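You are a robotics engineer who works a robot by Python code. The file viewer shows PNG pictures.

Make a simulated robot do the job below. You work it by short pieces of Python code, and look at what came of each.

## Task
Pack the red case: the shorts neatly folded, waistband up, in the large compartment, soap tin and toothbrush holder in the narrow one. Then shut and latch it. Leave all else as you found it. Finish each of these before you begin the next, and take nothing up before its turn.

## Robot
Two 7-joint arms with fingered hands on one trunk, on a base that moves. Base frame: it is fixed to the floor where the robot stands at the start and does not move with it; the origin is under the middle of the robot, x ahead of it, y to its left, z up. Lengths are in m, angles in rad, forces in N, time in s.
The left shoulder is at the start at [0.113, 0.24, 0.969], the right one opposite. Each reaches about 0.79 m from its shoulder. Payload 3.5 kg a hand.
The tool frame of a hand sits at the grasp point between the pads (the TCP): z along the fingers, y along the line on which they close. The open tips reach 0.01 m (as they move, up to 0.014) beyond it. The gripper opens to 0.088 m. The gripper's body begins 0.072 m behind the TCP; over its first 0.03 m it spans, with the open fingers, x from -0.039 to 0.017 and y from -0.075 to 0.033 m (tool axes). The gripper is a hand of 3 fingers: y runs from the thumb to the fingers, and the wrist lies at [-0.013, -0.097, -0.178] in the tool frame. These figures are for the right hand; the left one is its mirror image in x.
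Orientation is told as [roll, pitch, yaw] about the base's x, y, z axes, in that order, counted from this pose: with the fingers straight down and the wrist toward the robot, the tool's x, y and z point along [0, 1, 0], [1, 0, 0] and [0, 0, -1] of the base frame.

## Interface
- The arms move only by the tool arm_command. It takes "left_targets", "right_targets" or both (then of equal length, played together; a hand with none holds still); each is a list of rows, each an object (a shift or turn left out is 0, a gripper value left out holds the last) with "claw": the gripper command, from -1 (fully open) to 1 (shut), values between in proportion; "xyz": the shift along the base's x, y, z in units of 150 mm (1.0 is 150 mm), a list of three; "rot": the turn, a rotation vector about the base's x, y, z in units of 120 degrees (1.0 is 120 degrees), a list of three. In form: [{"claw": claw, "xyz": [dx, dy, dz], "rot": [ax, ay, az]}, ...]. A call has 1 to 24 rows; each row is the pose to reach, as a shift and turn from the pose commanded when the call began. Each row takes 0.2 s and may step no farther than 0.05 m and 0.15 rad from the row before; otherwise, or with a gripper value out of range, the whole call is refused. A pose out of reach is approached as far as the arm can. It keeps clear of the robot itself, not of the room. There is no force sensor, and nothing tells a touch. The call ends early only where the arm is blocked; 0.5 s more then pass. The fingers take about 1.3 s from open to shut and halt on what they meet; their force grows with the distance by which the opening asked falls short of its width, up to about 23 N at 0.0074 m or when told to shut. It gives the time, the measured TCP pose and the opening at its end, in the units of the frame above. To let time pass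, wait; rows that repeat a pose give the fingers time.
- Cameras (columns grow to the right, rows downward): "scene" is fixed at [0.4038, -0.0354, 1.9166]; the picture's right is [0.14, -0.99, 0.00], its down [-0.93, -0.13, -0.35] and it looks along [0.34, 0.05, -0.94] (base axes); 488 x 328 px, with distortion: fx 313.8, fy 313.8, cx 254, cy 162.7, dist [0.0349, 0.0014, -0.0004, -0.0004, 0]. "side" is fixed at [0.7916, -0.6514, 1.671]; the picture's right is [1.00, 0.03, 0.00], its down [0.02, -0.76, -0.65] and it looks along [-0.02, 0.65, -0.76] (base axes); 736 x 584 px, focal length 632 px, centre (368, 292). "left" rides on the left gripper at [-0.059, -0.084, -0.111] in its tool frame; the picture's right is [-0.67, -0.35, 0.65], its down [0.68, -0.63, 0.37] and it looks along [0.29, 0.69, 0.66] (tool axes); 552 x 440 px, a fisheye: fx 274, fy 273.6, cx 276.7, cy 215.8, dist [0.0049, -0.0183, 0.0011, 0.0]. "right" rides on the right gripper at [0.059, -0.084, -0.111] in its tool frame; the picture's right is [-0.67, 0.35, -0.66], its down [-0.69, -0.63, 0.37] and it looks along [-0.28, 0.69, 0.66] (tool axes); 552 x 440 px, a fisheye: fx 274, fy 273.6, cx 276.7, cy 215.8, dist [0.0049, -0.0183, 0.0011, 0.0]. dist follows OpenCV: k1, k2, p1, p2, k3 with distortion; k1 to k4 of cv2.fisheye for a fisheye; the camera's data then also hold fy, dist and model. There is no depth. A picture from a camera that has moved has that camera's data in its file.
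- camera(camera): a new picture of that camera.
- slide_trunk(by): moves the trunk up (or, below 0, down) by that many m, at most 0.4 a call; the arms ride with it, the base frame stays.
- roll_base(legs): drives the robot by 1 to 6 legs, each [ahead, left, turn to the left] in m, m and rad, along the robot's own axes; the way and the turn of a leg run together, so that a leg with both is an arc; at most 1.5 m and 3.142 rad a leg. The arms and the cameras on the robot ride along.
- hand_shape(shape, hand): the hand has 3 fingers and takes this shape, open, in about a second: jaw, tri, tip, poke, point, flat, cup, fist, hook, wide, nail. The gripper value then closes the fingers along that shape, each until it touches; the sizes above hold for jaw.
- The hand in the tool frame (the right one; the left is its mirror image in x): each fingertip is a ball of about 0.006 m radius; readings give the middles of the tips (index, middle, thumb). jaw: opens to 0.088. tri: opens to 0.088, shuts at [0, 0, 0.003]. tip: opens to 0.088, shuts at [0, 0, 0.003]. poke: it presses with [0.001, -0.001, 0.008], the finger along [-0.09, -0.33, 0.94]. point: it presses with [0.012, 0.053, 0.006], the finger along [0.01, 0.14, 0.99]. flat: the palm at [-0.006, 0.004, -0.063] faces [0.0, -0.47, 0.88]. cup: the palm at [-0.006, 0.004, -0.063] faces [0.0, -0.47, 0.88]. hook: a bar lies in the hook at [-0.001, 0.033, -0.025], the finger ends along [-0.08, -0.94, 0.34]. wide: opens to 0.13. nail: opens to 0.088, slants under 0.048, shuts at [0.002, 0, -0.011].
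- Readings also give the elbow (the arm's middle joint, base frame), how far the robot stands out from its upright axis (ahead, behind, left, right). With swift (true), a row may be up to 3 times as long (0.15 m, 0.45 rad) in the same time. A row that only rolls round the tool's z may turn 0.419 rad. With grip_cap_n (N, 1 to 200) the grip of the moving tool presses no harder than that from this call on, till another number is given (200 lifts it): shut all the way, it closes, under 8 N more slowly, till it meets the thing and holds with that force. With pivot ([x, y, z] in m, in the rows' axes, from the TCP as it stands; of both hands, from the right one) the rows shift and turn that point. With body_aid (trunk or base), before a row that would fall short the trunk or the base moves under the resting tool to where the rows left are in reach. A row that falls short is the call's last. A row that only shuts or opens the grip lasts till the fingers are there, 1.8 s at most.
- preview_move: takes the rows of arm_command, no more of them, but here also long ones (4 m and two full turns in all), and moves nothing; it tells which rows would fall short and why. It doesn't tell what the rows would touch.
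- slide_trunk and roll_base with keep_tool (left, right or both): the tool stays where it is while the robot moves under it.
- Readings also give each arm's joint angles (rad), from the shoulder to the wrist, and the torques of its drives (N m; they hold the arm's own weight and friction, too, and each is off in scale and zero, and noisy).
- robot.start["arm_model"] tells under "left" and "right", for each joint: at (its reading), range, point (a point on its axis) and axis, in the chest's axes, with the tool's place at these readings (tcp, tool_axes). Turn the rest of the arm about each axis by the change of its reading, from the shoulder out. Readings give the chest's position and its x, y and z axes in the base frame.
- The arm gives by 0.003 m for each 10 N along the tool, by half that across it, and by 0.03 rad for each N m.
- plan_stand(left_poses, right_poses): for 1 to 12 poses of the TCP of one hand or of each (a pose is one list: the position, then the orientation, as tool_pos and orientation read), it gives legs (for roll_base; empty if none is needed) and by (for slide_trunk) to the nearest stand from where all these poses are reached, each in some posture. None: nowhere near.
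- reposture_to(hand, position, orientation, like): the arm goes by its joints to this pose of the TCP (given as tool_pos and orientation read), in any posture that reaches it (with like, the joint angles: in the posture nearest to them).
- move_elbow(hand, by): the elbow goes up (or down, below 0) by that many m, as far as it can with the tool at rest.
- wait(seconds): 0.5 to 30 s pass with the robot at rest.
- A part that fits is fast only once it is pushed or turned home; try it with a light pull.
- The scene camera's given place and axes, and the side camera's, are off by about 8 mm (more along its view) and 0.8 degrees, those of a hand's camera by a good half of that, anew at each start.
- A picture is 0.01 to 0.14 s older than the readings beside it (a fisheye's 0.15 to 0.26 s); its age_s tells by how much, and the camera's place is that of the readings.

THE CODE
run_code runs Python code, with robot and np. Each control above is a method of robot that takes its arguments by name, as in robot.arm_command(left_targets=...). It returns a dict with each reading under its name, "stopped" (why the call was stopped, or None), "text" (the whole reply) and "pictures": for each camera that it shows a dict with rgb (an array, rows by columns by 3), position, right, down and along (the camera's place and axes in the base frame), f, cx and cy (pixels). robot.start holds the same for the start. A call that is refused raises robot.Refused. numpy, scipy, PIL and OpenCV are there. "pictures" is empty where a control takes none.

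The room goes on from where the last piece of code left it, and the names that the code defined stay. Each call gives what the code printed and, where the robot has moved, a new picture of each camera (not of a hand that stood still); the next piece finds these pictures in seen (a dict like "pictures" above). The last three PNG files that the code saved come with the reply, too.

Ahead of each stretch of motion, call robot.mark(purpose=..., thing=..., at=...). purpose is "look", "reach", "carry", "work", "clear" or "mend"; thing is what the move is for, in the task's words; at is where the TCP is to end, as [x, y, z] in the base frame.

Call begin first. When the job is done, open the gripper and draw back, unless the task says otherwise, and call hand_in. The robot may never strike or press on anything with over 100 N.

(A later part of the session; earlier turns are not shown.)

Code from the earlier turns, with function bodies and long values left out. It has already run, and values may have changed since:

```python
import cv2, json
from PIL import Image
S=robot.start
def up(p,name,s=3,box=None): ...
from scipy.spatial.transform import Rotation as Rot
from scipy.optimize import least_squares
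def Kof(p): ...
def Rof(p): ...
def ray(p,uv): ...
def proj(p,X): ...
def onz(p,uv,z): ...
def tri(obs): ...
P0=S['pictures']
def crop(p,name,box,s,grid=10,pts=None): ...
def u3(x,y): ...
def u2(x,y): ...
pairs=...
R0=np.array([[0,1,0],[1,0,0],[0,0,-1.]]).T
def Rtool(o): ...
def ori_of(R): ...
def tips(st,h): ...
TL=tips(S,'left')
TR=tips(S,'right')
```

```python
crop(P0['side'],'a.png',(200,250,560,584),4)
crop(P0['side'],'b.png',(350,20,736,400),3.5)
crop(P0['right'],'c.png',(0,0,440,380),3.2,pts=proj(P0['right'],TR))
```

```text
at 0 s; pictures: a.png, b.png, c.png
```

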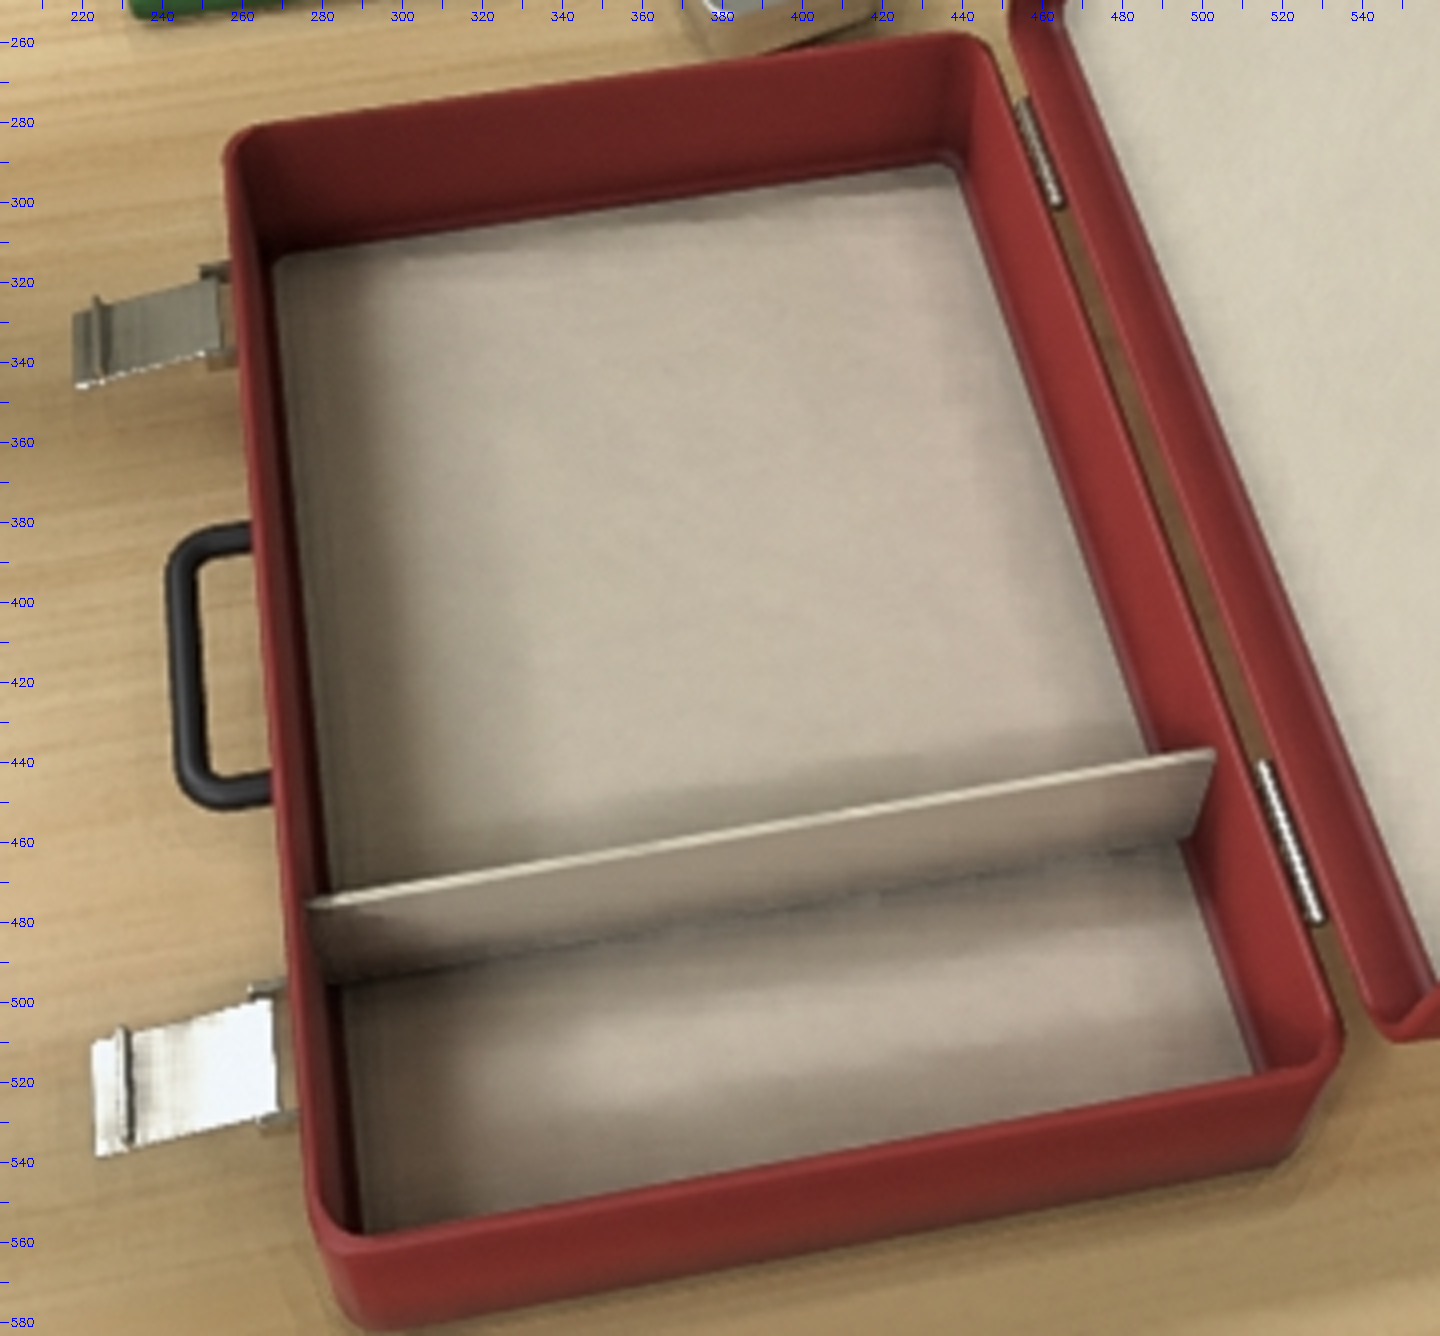

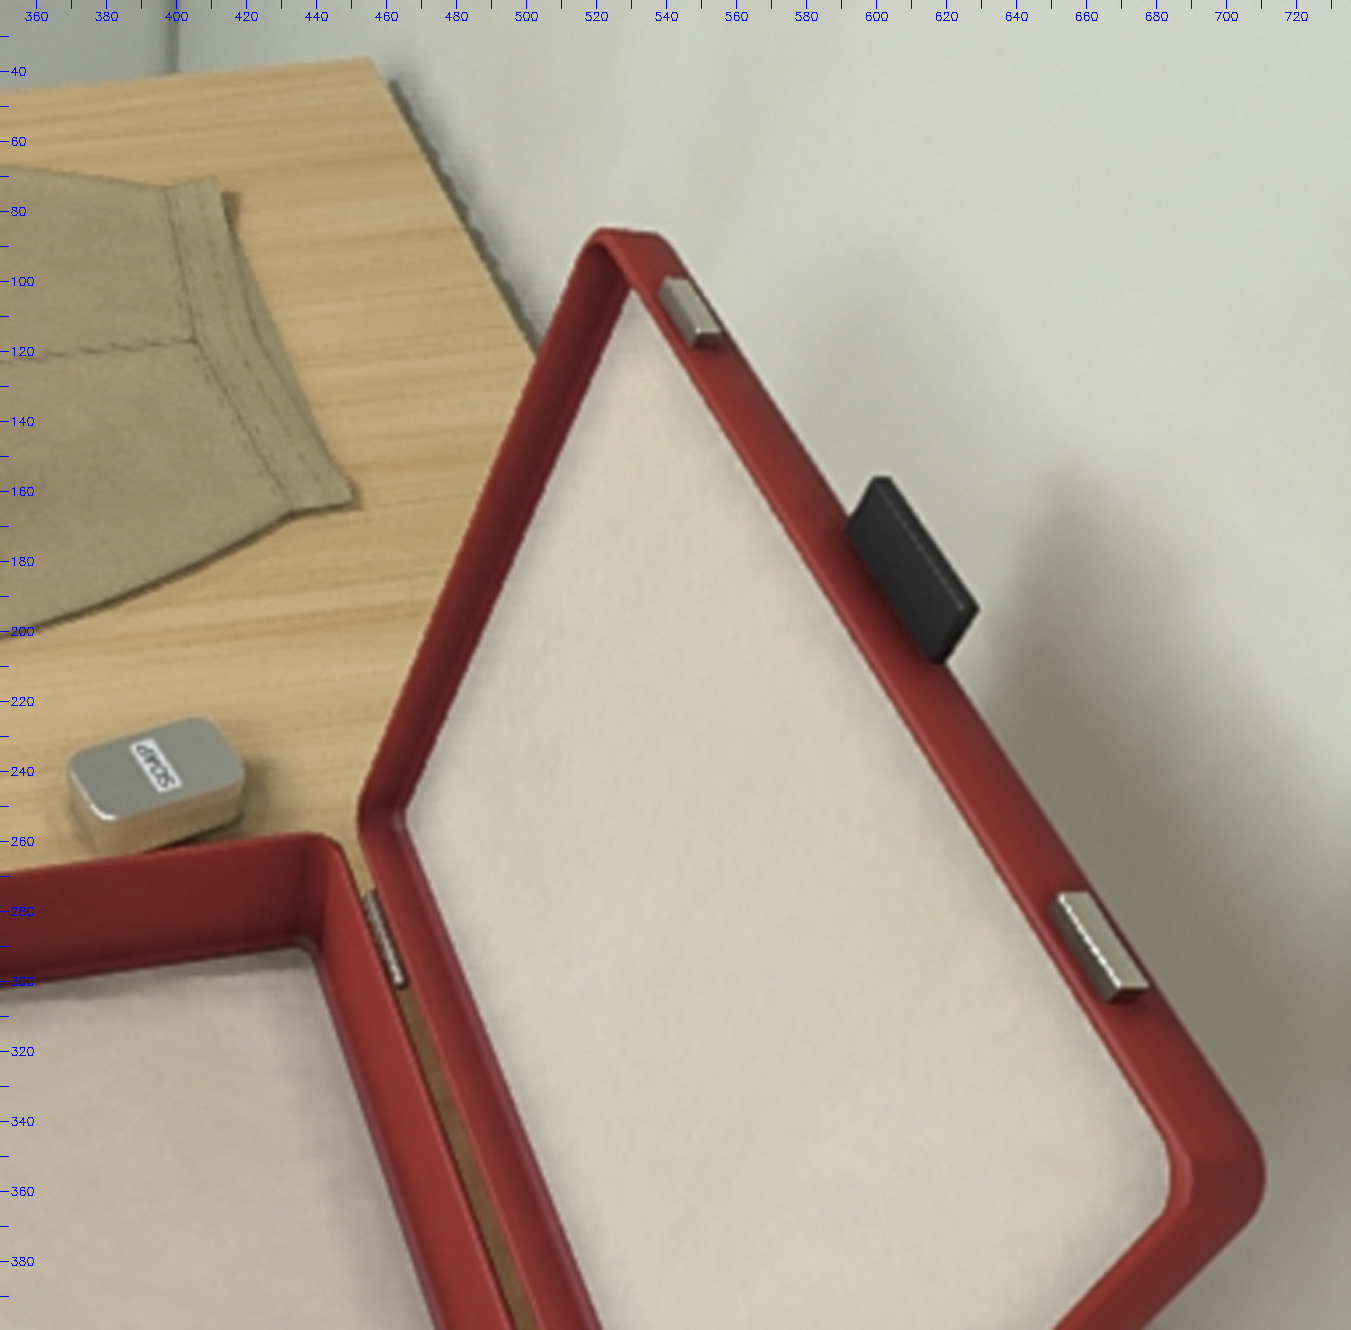

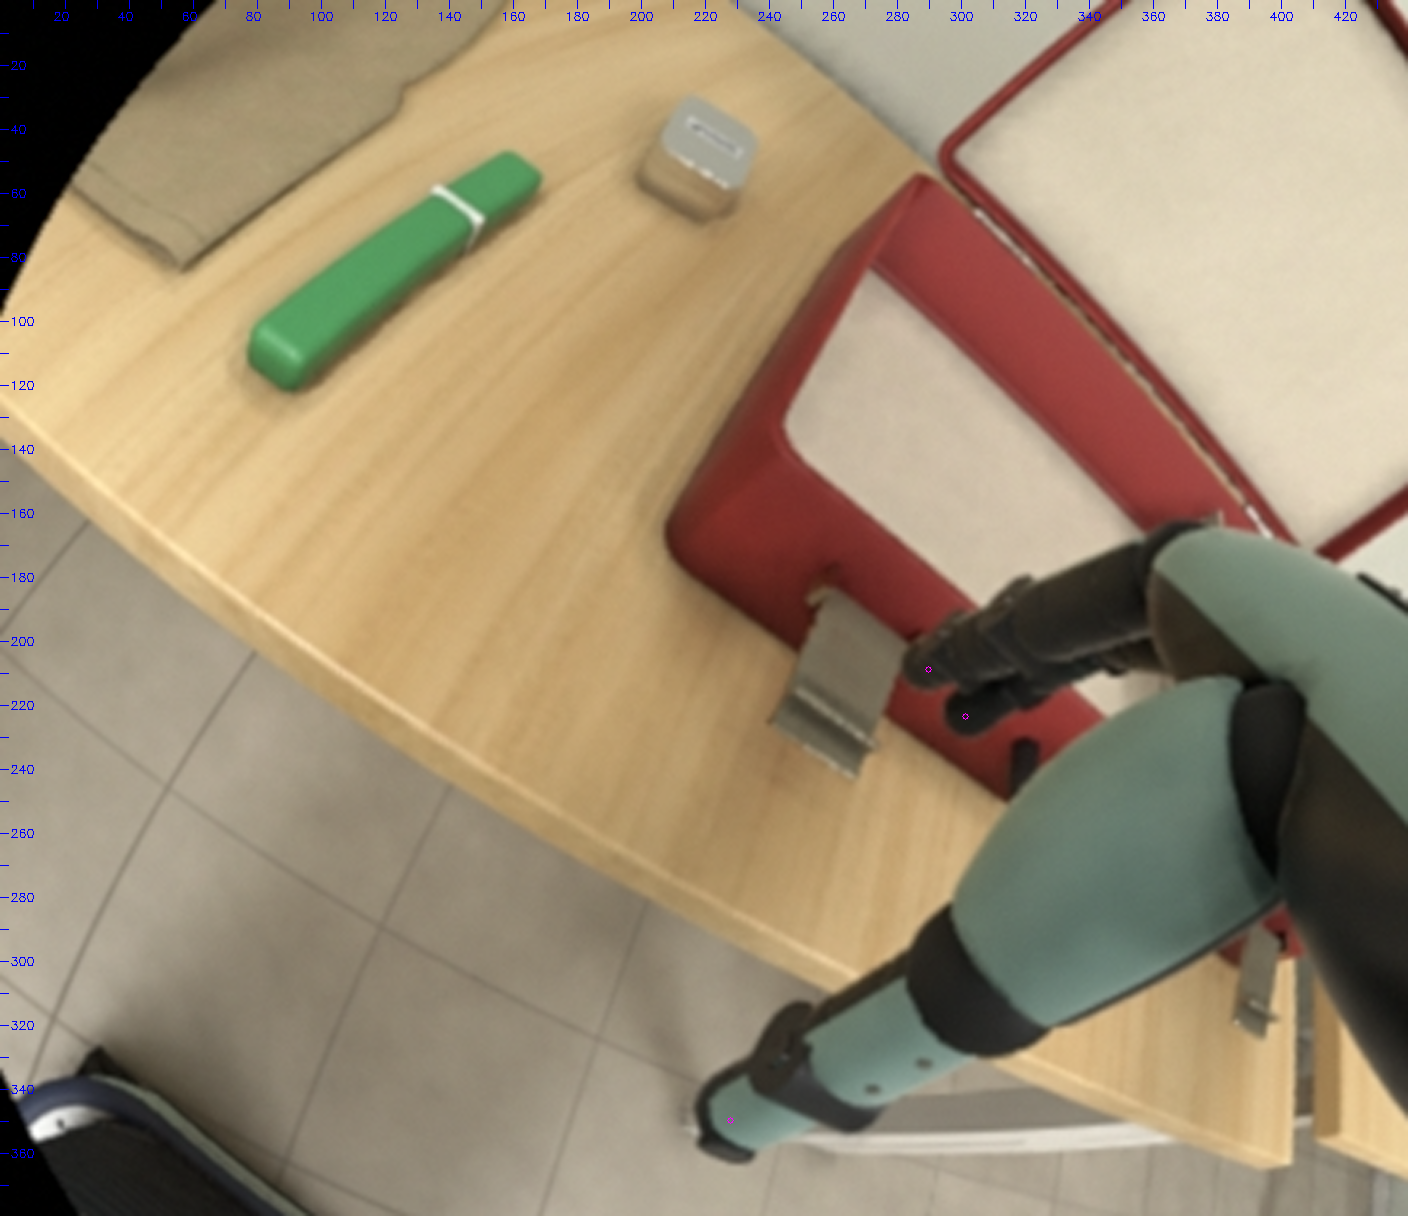

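```python
crop(P0['left'],'a.png',(120,0,552,440),3.2,pts=proj(P0['left'],TL))
crop(P0['side'],'b.png',(205,300,285,365),14,grid=5)
crop(P0['side'],'c.png',(210,480,290,555),14,grid=5)
```

```text
at 0 s; pictures: a.png, b.png, c.png
```

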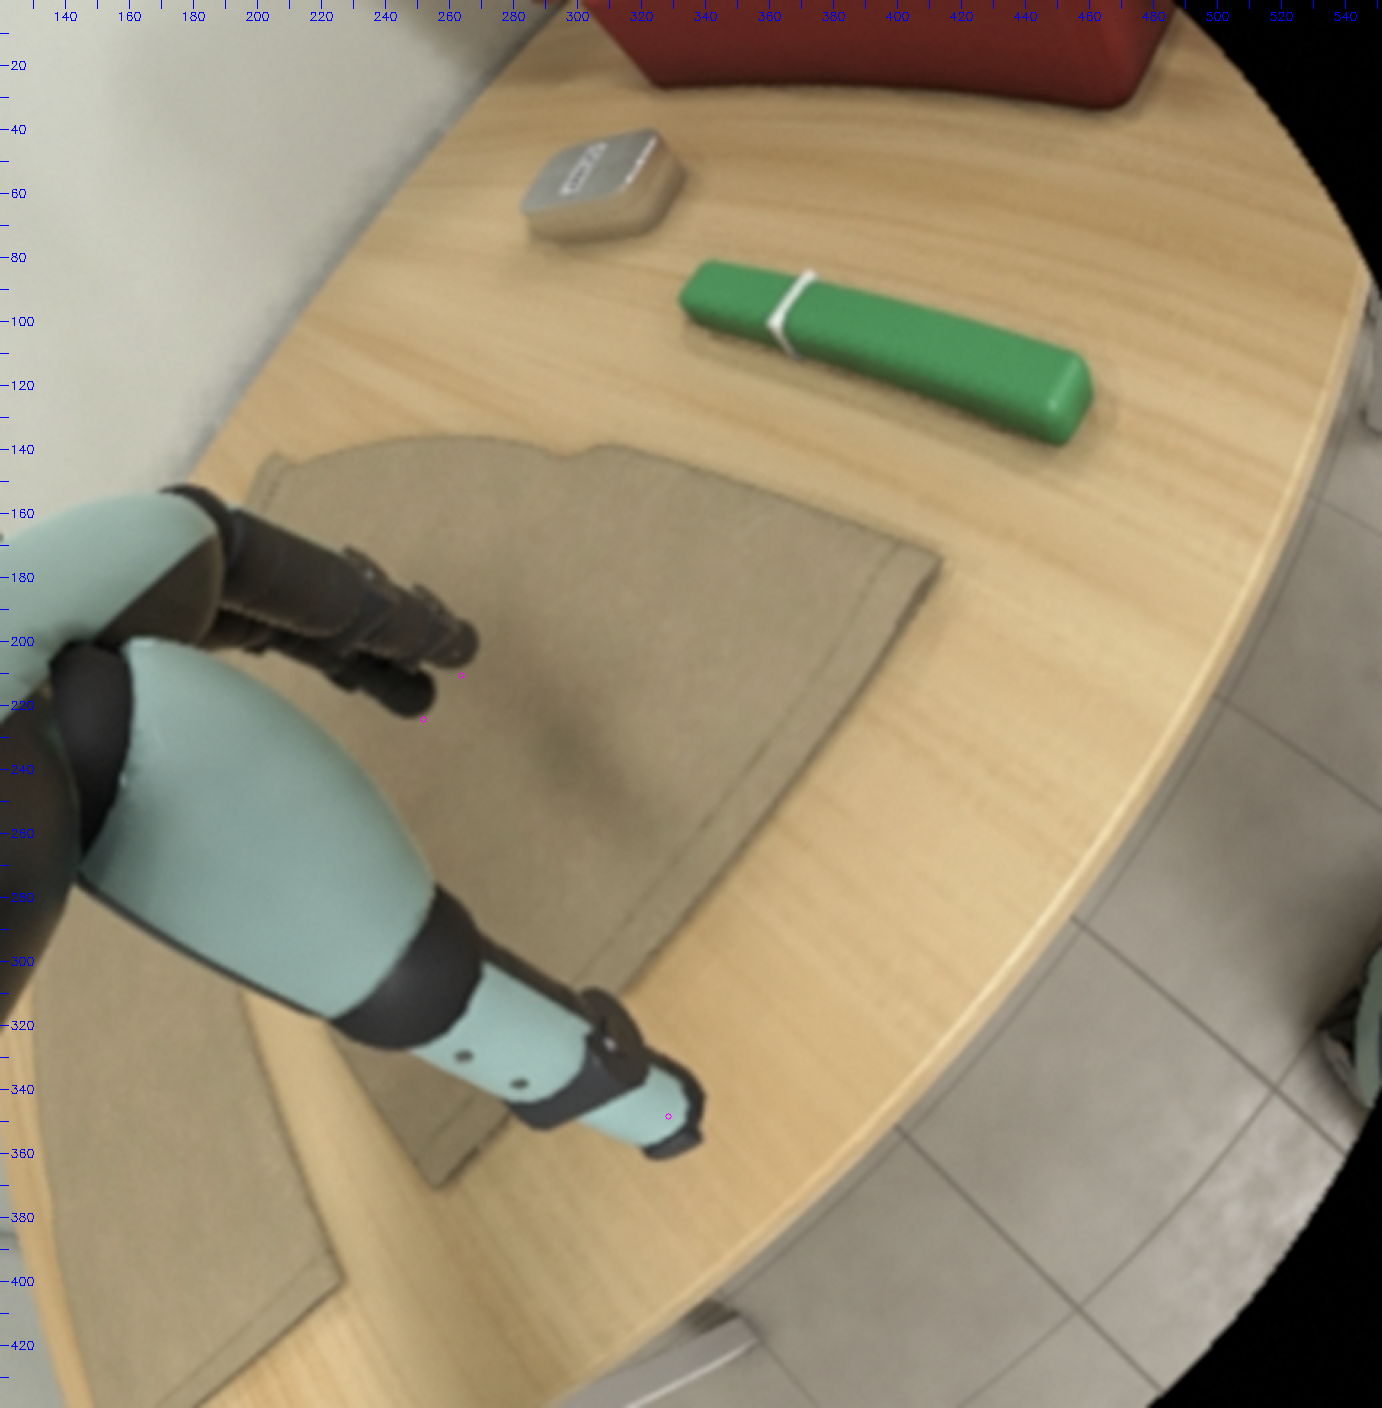

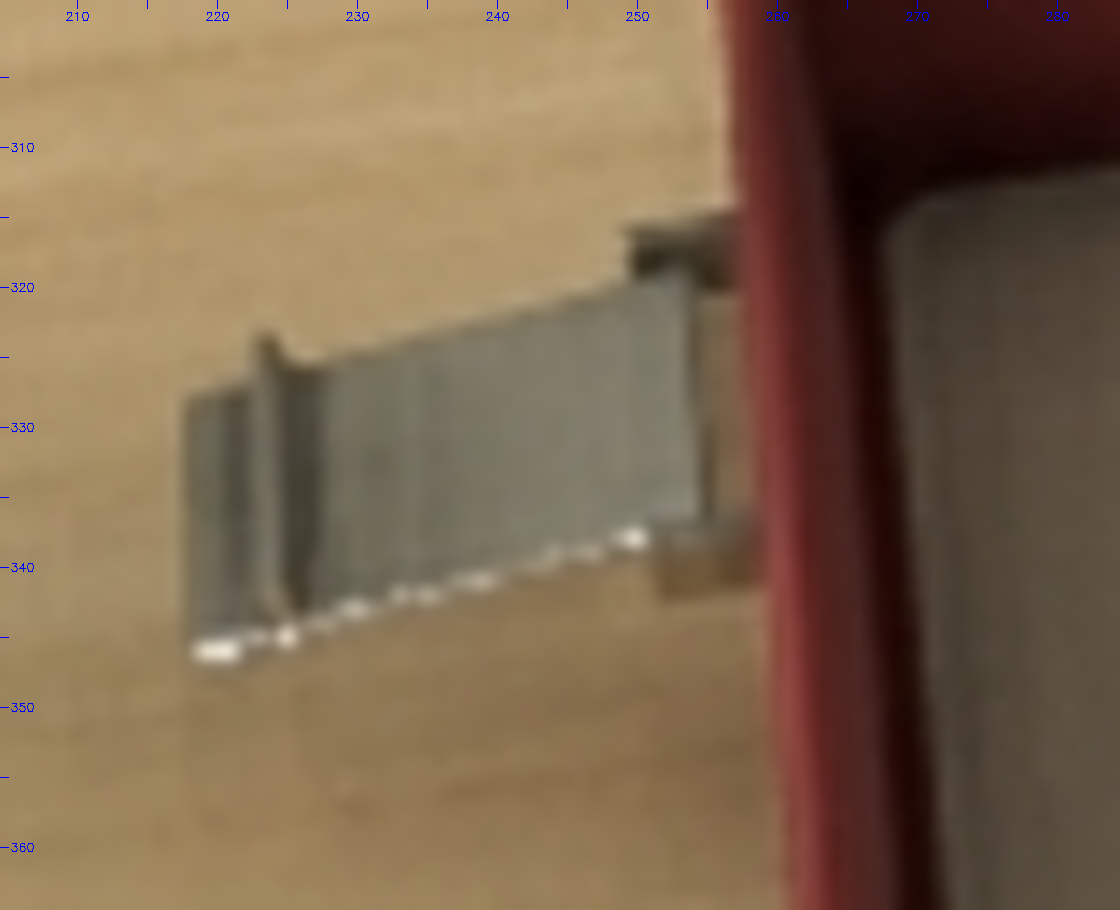

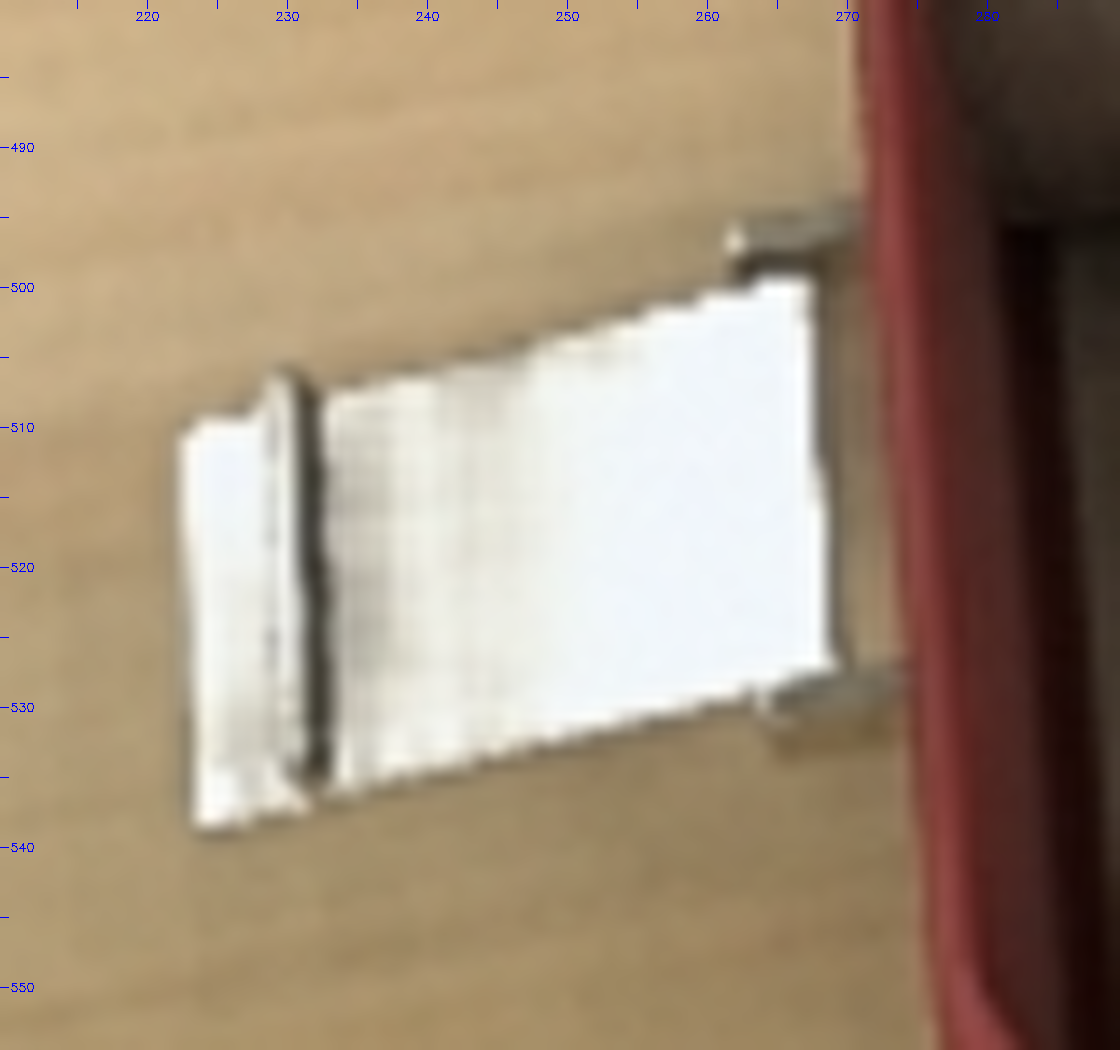

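```python
CAMS=['scene','side','left','right']
corr={c:np.zeros(6) for c in CAMS}
def cal(p,c,k=None):
    k=corr[c] if k is None else k
    R=Rof(p); q=dict(p)
    q['position']=np.array(p['position'])+k[:3]@R
    R2=Rot.from_rotvec(k[3:]).as_matrix()@R
    q['right'],q['down'],q['along']=R2
    return q
IM={'sc0':(P0['scene'],'scene'),'si0':(P0['side'],'side'),'l0':(P0['left'],'left'),'r0':(P0['right'],'right')}
OBS={
'hemRo':{'sc0':(164.2,237.8),'si0':(240.3,225.5),'l0':(414.2,173.9),'r0':(56.1,83.2)},
'hemRi':{'sc0':(81.4,244.8),'si0':(233.5,145.1),'l0':(256.4,370.8)},
'hemLi':{'sc0':(60.5,246.8),'si0':(232.5,128.9),'l0':(227.6,399.2)},
'crotch':{'sc0':(77.9,192.4),'si0':(310.3,128.5)},
'waistR':{'sc0':(137.4,115.9),'si0':(450.9,161.5),'l0':(205.4,140.8)},
'seamtop':{'sc0':(84.5,134.5),'si0':(405.5,116.9)},
'wbR':{'sc0':(137.1,126.9),'si0':(432.6,165.8)},
'wbL':{'sc0':(32.6,132.4),'si0':(396.1,73.2)},
'ring':{'sc0':(183.1,204.5),'si0':(293.5,235.1),'l0':(367,92.6),'r0':(142.6,63.3)},
'soap':{'sc0':u3(594,459),'si0':(393.8,238.1),'l0':(302,52),'r0':(222.3,42.3)},
'lLa':{'sc0':(248.9,241.7),'si0':(217.7,327.8),'r0':(240.4,224.5)},
'lLb':{'sc0':(260.3,240.9),'si0':(218.3,346.7),'r0':(267,242.6)},
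'lRa':{'sc0':(344.9,235.7),'si0':(222.3,509.8),'r0':(385.4,318.9)},
'lRb':{'sc0':(356.7,234.7),'si0':(223.3,539),'r0':(393.9,323.6)},
'hLa':{'sc0':(238.9,125.9),'si0':(455,274.5),'r0':(304.2,65.1)},
'hLb':{'sc0':(255.5,124.5),'si0':(464.3,301.3)},
'hRa':{'sc0':(325.9,119.9),'si0':(515.3,440)},
'hRb':{'sc0':(341.9,118.7),'si0':(529.5,480)},
'divF':{'sc0':(320.7,124.7),'si0':(503,437.5),'r0':(380.8,159.8)},
'floorFL':{'sc0':(230.7,139.1),'si0':(438.3,290.8)},
'tabA':{'sc0':(287.5,28.9),'si0':(601.5,156.4)},
'tabB':{'sc0':(312.7,27.5),'si0':(627.8,192.9)},
'keepL':{'sc0':(241.7,41.1),'si0':(547.2,106.6)},
'keepR':{'sc0':(358.3,33.5),'si0':(664.6,288.1)},
}
KNOWN=[('sc0',TL[2],(106.6,267.8),1.0),('sc0',TL[0],(117.8,234.5),1.5),('sc0',TR[0],(240.3,257.5),1.5),
('si0',TL[2],(179.1,138.9),1),('si0',TL[0],(228.5,141.1),1),('si0',TR[2],(107.5,276.7),1),('si0',TR[1],(170.1,283.1),1),
('l0',TL[0],(261.7,200.8),2),('l0',TL[1],(247.9,216.1),2),('l0',TL[2],(327.5,346),3),('r0',TR[0],(289.2,207),2),('r0',TR[1],(302,221.7),2),('r0',TR[2],(228.5,348.5),3)]
LEVEL=[(['hemRo','hemRi','hemLi','crotch','seamtop','wbR','wbL'],0.002),(['hLa','hLb','hRa','hRb'],0.001),(['keepL','keepR'],0.001),(['tabA','tabB'],0.001),(['lLa','lLb'],0.001),(['lRa','lRb'],0.001)]
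def BA(verbose=True):
    global corr,PT
    names=list(OBS)
    X0=[tri([(cal(*IM[i]),uv) for i,uv in OBS[n].items()])[0] for n in names]
    def res(v):
        ks={c:v[6*j:6*j+6] for j,c in enumerate(CAMS)}; X=dict(zip(names,v[24:].reshape(-1,3))); r=[]
        C={i:cal(p,c,ks[c]) for i,(p,c) in IM.items()}
        for c in CAMS:
            f=1 if c in('scene','side') else 0.6
            r+=list(ks[c][:3]/(np.array([.005,.005,.009])*f))+list(ks[c][3:]/(0.009*f))
        for n in names:
            for i,uv in OBS[n].items(): r+=list((proj(C[i],X[n])-uv)/(0.5 if IM[i][1]=='scene' else 0.8 if IM[i][1]=='side' else 1.2))
        for i,Xk,uv,s in KNOWN: r+=list((proj(C[i],Xk)-uv)/s)
        for ns,s in LEVEL:
            z=np.array([X[n][2] for n in ns]); r+=list((z-z.mean())/s)
        return np.array(r)
    v0=np.r_[np.concatenate([corr[c] for c in CAMS]),np.ravel(X0)]
    sol=least_squares(res,v0,loss='soft_l1',f_scale=1.5,x_scale=0.01)
    v=sol.x; corr={c:v[6*j:6*j+6] for j,c in enumerate(CAMS)}; PT=dict(zip(names,v[24:].reshape(-1,3)))
    cov=np.linalg.inv(sol.jac.T@sol.jac); sd=np.sqrt(np.diag(cov))[24:].reshape(-1,3)
    if verbose:
        for c in CAMS: print(c,corr[c])
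        for n,s in zip(names,sd): print(n,PT[n],np.round(s*1000,1),{i:tuple(np.round(proj(cal(*IM[i]),PT[n])-uv,1).tolist()) for i,uv in OBS[n].items()})
        for i,Xk,uv,s in KNOWN: print(i,np.round(proj(cal(*IM[i]),Xk)-uv,1),end='; ')
BA()
```

```text
scene [ 0.0013  0.0058  0.0138  0.0044  0.0012 -0.005 ]
side [ 0.0012 -0.0036 -0.004  -0.003   0.0092 -0.0026]
left [ 0.0013  0.0049  0.0055  0.0042 -0.005  -0.0016]
right [-0.0006  0.0006 -0.0003  0.0016 -0.0064 -0.0059]
hemRo [0.4898 0.2934 0.7841] [1.4 1.4 1.9] {'sc0': (-0.1, -0.3), 'si0': (-0.8, 0.2), 'l0': (-0.1, 0.3), 'r0': (0.5, -0.1)}
hemRi [0.4301 0.5666 0.7844] [1.6 2.8 2.6] {'sc0': (0.0, -0.2), 'si0': (-0.1, -0.1), 'l0': (0.2, 0.3)}
hemLi [0.4154 0.6339 0.7838] [1.7 3.3 2.7] {'sc0': (0.1, -0.3), 'si0': (-0.3, -0.6), 'l0': (0.4, 0.3)}
crotch [0.605  0.6386 0.7839] [2.2 3.4 2.9] {'sc0': (0.1, 0.2), 'si0': (0.3, -0.5)}
waistR [0.9354 0.5075 0.79  ] [3.1 3.3 3.4] {'sc0': (-0.3, 0.3), 'si0': (0.4, 0.1), 'l0': (0.2, -0.8)}
seamtop [0.8331 0.6896 0.784 ] [2.9 3.9 2.9] {'sc0': (0.0, -0.2), 'si0': (-0.3, -0.0)}
wbR [0.893  0.4984 0.7842] [2.9 3.3 2.8] {'sc0': (-0.0, -0.2), 'si0': (-0.2, 0.1)}
wbL [0.8117 0.8856 0.7854] [3.2 5.  3.1] {'sc0': (-0.2, 0.3), 'si0': (0.6, 0.7)}
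ring [0.6086 0.2487 0.8032] [1.6 1.5 1.9] {'sc0': (-0.1, 0.0), 'si0': (0.2, -0.0), 'l0': (0.5, 0.0), 'r0': (0.1, -0.3)}
soap [0.8066 0.2335 0.8145] [2.3 1.9 2.4] {'sc0': (0.1, -0.1), 'si0': (-0.2, -0.1), 'l0': (0.4, 0.6), 'r0': (0.4, -0.2)}
lLa [ 0.5095 -0.0022  0.8251] [1.5 1.3 1.7] {'sc0': (0.1, 0.4), 'si0': (0.7, -0.2), 'r0': (0.1, 0.3)}
lLb [ 0.5175 -0.0408  0.825 ] [1.5 1.4 1.7] {'sc0': (0.5, 0.4), 'si0': (0.5, -0.5), 'r0': (-0.2, 0.0)}
lRa [ 0.5744 -0.3169  0.8257] [1.9 2.3 2.3] {'sc0': (-0.1, 0.0), 'si0': (0.0, 0.2), 'r0': (-0.0, -0.1)}
lRb [ 0.5831 -0.3559  0.8255] [2.  2.4 2.4] {'sc0': (-0.1, 0.1), 'si0': (0.2, -0.1), 'r0': (0.8, 0.7)}
hLa [0.9123 0.0928 0.8658] [2.6 2.  2.4] {'sc0': (-0.2, -0.2), 'si0': (-0.2, 0.0), 'r0': (0.5, 0.3)}
hLb [0.9249 0.0324 0.866 ] [2.6 2.2 2.5] {'sc0': (0.0, 0.1), 'si0': (0.1, -0.0)}
hRa [ 0.979  -0.2214  0.866 ] [3.  2.4 2.5] {'sc0': (-0.2, -0.1), 'si0': (-0.1, 0.2)}
hRb [ 0.9912 -0.2799  0.8659] [3.1 2.5 2.5] {'sc0': (-0.0, 0.0), 'si0': (0.0, -0.0)}
divF [ 0.9661 -0.2079  0.8477] [2.9 2.4 3.2] {'sc0': (0.1, 0.0), 'si0': (-0.0, 0.0), 'r0': (-0.3, -0.6)}
floorFL [0.891  0.1253 0.7845] [2.7 2.7 3.9] {'sc0': (-0.0, -0.1), 'si0': (-0.1, 0.1)}
tabA [ 1.0428 -0.0391  1.2192] [3.2 2.5 3. ] {'sc0': (0.2, 0.6), 'si0': (0.4, -0.6)}
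tabB [ 1.0572 -0.1056  1.2196] [3.3 2.5 3. ] {'sc0': (-0.1, 0.2), 'si0': (0.2, 0.0)}
keepL [1.     0.0815 1.2061] [2.9 2.5 2.9] {'sc0': (-0.1, -0.2), 'si0': (-0.2, 0.4)}
keepR [ 1.0672 -0.2324  1.2058] [3.4 2.6 3. ] {'sc0': (0.1, -0.3), 'si0': (-0.2, 0.0)}
sc0 [0.3 0. ]; sc0 [ 0.2 -0.6]; sc0 [ 0.9 -0.6]; si0 [0.3 0.9]; si0 [-0.6  0.3]; si0 [-0.2 -0.1]; si0 [-0.9 -0.1]; l0 [-1.7  1. ]; l0 [-0.2  0.2]; l0 [-0.2 -2.7]; r0 [-0.4  0.3]; r0 [-1.5  0.2]; r0 [-0.2 -0.3];
at 0 s; pictures: none, as the robot has not moved
```

```python
TH=0.2086
U=np.array([np.cos(TH),np.sin(TH),0]);V=np.array([-np.sin(TH),np.cos(TH),0]);Z=np.array([0,0,1.])
def W(u,v,z): return u*U+v*V+z*Z
def T(X): X=np.array(X); return np.stack([X@U,X@V,X[...,2]],-1)
def ortho(p,z,ur,vr,res=0.001,name=None,grid=0.05,pts=None):
    us=np.arange(ur[1],ur[0],-res); vs=np.arange(vr[1],vr[0],-res)
    vv,uu=np.meshgrid(vs,us)
    X=uu[...,None]*U+vv[...,None]*V+z*Z
    uv=proj(p,X.reshape(-1,3)).reshape(*uu.shape,2).astype(np.float32)
    im=cv2.remap(p['rgb'],uv[...,0],uv[...,1],cv2.INTER_CUBIC).copy()
    if grid:
        ov=im.copy()
        for u in np.arange(np.ceil(ur[0]/grid)*grid,ur[1],grid):
            y=int(round((ur[1]-u)/res)); cv2.line(ov,(0,y),(im.shape[1],y),(0,0,255),1); cv2.putText(im,'%.2f'%u,(2,y-2),0,0.4,(0,0,160),1);cv2.putText(ov,'%.2f'%u,(2,y-2),0,0.4,(0,0,160),1)
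        for v in np.arange(np.ceil(vr[0]/grid)*grid,vr[1],grid):
            x=int(round((vr[1]-v)/res)); cv2.line(ov,(x,0),(x,im.shape[0]),(0,0,255),1); cv2.putText(im,'%.2f'%v,(x+2,12),0,0.4,(0,0,160),1);cv2.putText(ov,'%.2f'%v,(x+2,12),0,0.4,(0,0,160),1)
        im=cv2.addWeighted(im,0.75,ov,0.25,0)
    if pts is not None:
        for q in np.atleast_2d(pts): cv2.circle(im,(int(round((vr[1]-q[1])/res)),int(round((ur[1]-q[0])/res))),3,(255,0,255),1)
    if name: Image.fromarray(im).save(name)
    return im
for n in PT: print(n,T(PT[n]))
sc=cal(P0['scene'],'scene'); si=cal(P0['side'],'side')
ortho(sc,0.784,(0.35,1.25),(-0.65,0.95),0.0011,'a.png')
ortho(si,0.784,(0.4,1.15),(-0.1,0.95),0.0008,'b.png')
ortho(si,0.862,(0.45,1.05),(-0.65,0.05),0.0006,'c.png')
```

```text
hemRo [0.54   0.1856 0.7841]
hemRi [0.5381 0.4652 0.7844]
hemLi [0.5376 0.5341 0.7838]
crotch [0.7241 0.4994 0.7839]
waistR [1.0202 0.3028 0.79  ]
seamtop [0.9578 0.5022 0.784 ]
wbR [0.9768 0.3026 0.7842]
wbL [0.9775 0.6983 0.7854]
ring [0.6469 0.1173 0.8032]
soap [0.8375 0.0614 0.8145]
lLa [ 0.4981 -0.1076  0.8251]
lLb [ 0.4979 -0.1471  0.825 ]
lRa [ 0.4963 -0.429   0.8257]
lRb [ 0.4968 -0.469   0.8255]
hLa [ 0.9117 -0.0982  0.8658]
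hLb [ 0.9115 -0.1598  0.866 ]
hRa [ 0.9119 -0.4194  0.866 ]
hRb [ 0.9118 -0.4791  0.8659]
divF [ 0.9021 -0.4035  0.8477]
floorFL [ 0.8976 -0.0619  0.7845]
tabA [ 1.0121 -0.2542  1.2192]
tabB [ 1.0124 -0.3222  1.2196]
keepL [ 0.9952 -0.1273  1.2061]
keepR [ 0.9959 -0.4483  1.2058]
at 0 s; pictures: a.png, b.png, c.png
```

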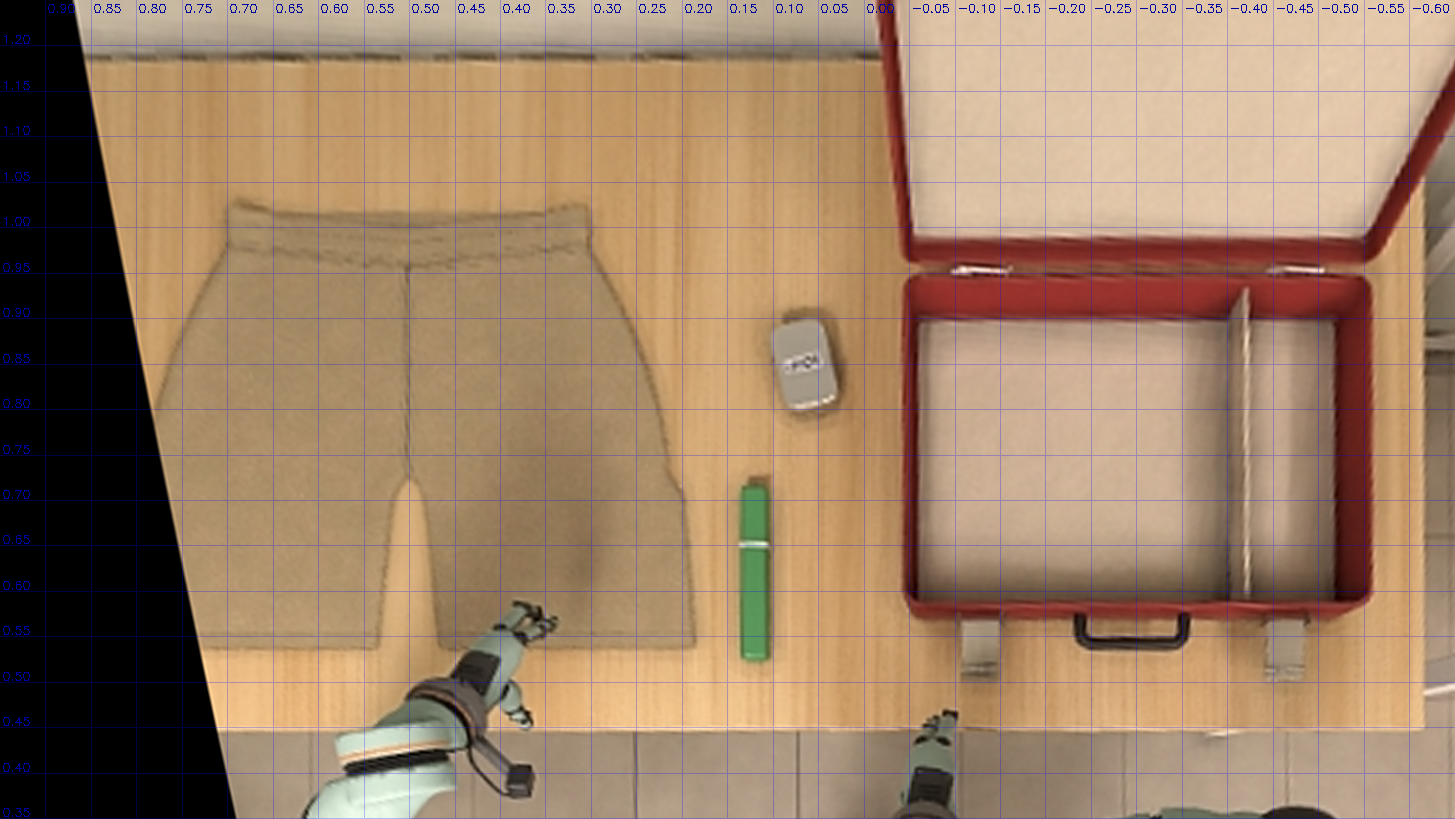

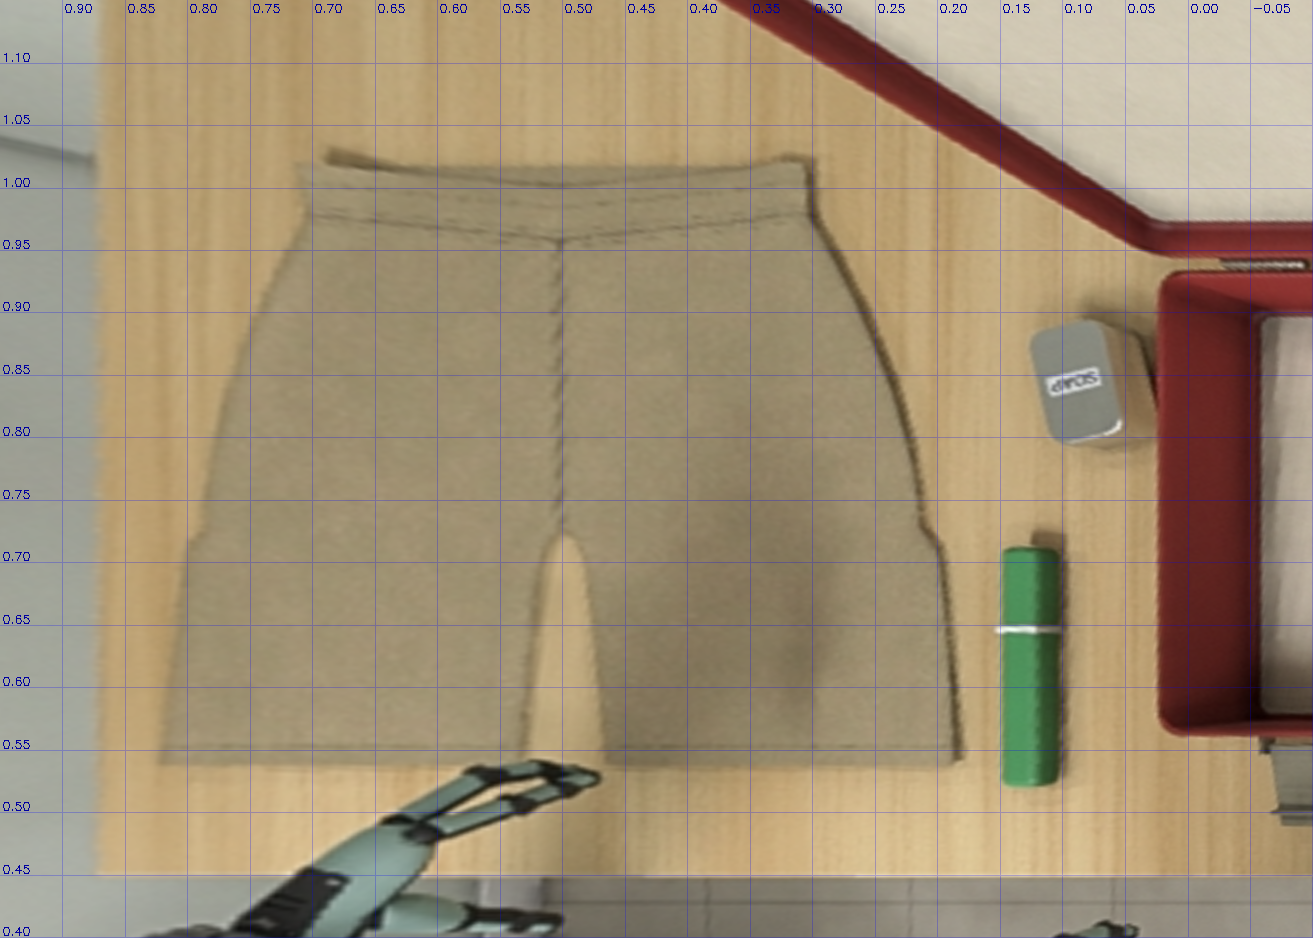

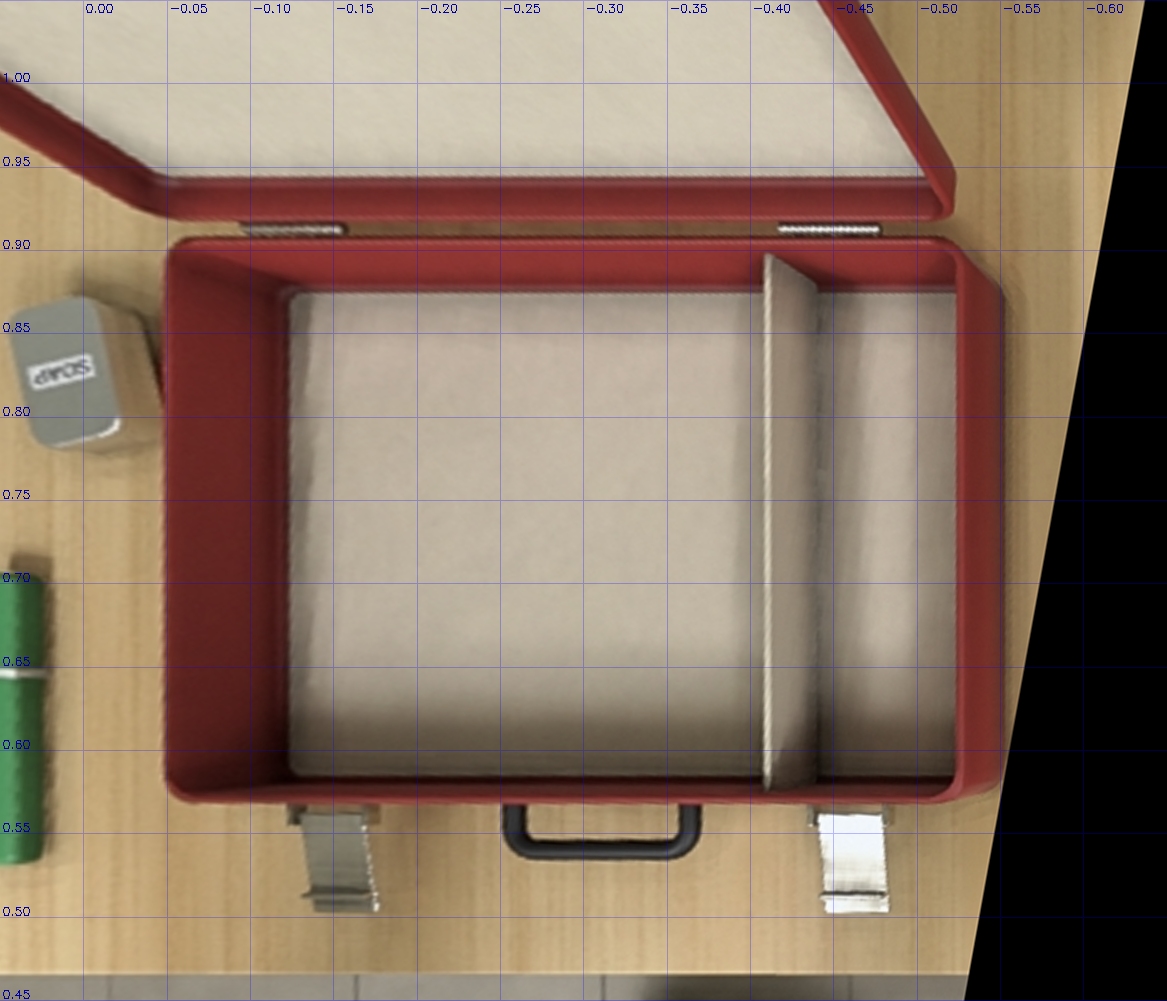

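```python
pts=[]
for z in (0.0,):
    for x in (0.244,):
        for y in (-0.25,0,0.25): pts.append([x,y,z])
for z in (0.3,0.5,0.7,0.78):
    pts.append([0.15,0,z]); pts.append([0.2,0,z])
print(proj(si,pts))
crop(P0['side'],'a.png',(0,150,260,584),3,pts=proj(si,pts))
l0=cal(P0['left'],'left'); r0=cal(P0['right'],'right')
print('leg L foot',T(onz(l0,(340,408),0)),'leg R foot',T(onz(r0,(214,352),0)),T(onz(sc,(330,254),0)))
print('wall L',T(onz(si,(170,141),0)),T(onz(si,(70,150),0)),'other leg',T(onz(si,(113,156),0)))
print('wheel',onz(si,(178,445),0.03),onz(r0,(30,328),0.03))
crop(P0['left'],'b.png',(200,130,440,420),5)
crop(P0['side'],'c.png',(370,55,470,185),10)
```

```text
[[154.9874 612.0225]
 [178.3377 511.5158]
 [197.6127 428.5505]
 [108.5797 460.4161]
 [129.6286 460.9726]
 [ 78.3202 417.5282]
 [101.7285 418.1033]
 [ 40.3146 363.6616]
 [ 66.678  364.2473]
 [ 22.2413 338.0457]
 [ 50.0066 338.6314]]
leg L foot [0.5614 0.8502 0.    ] leg R foot [ 0.4797 -0.5571  0.    ] [ 0.4835 -0.5634  0.    ]
wall L [0.1716 1.6618 0.    ] [-0.2591  1.677   0.    ] other leg [-0.0693  1.5974  0.    ]
wheel [0.2086 0.1803 0.03  ] [0.2088 0.1884 0.03  ]
at 0 s; pictures: a.png, b.png, c.png
```

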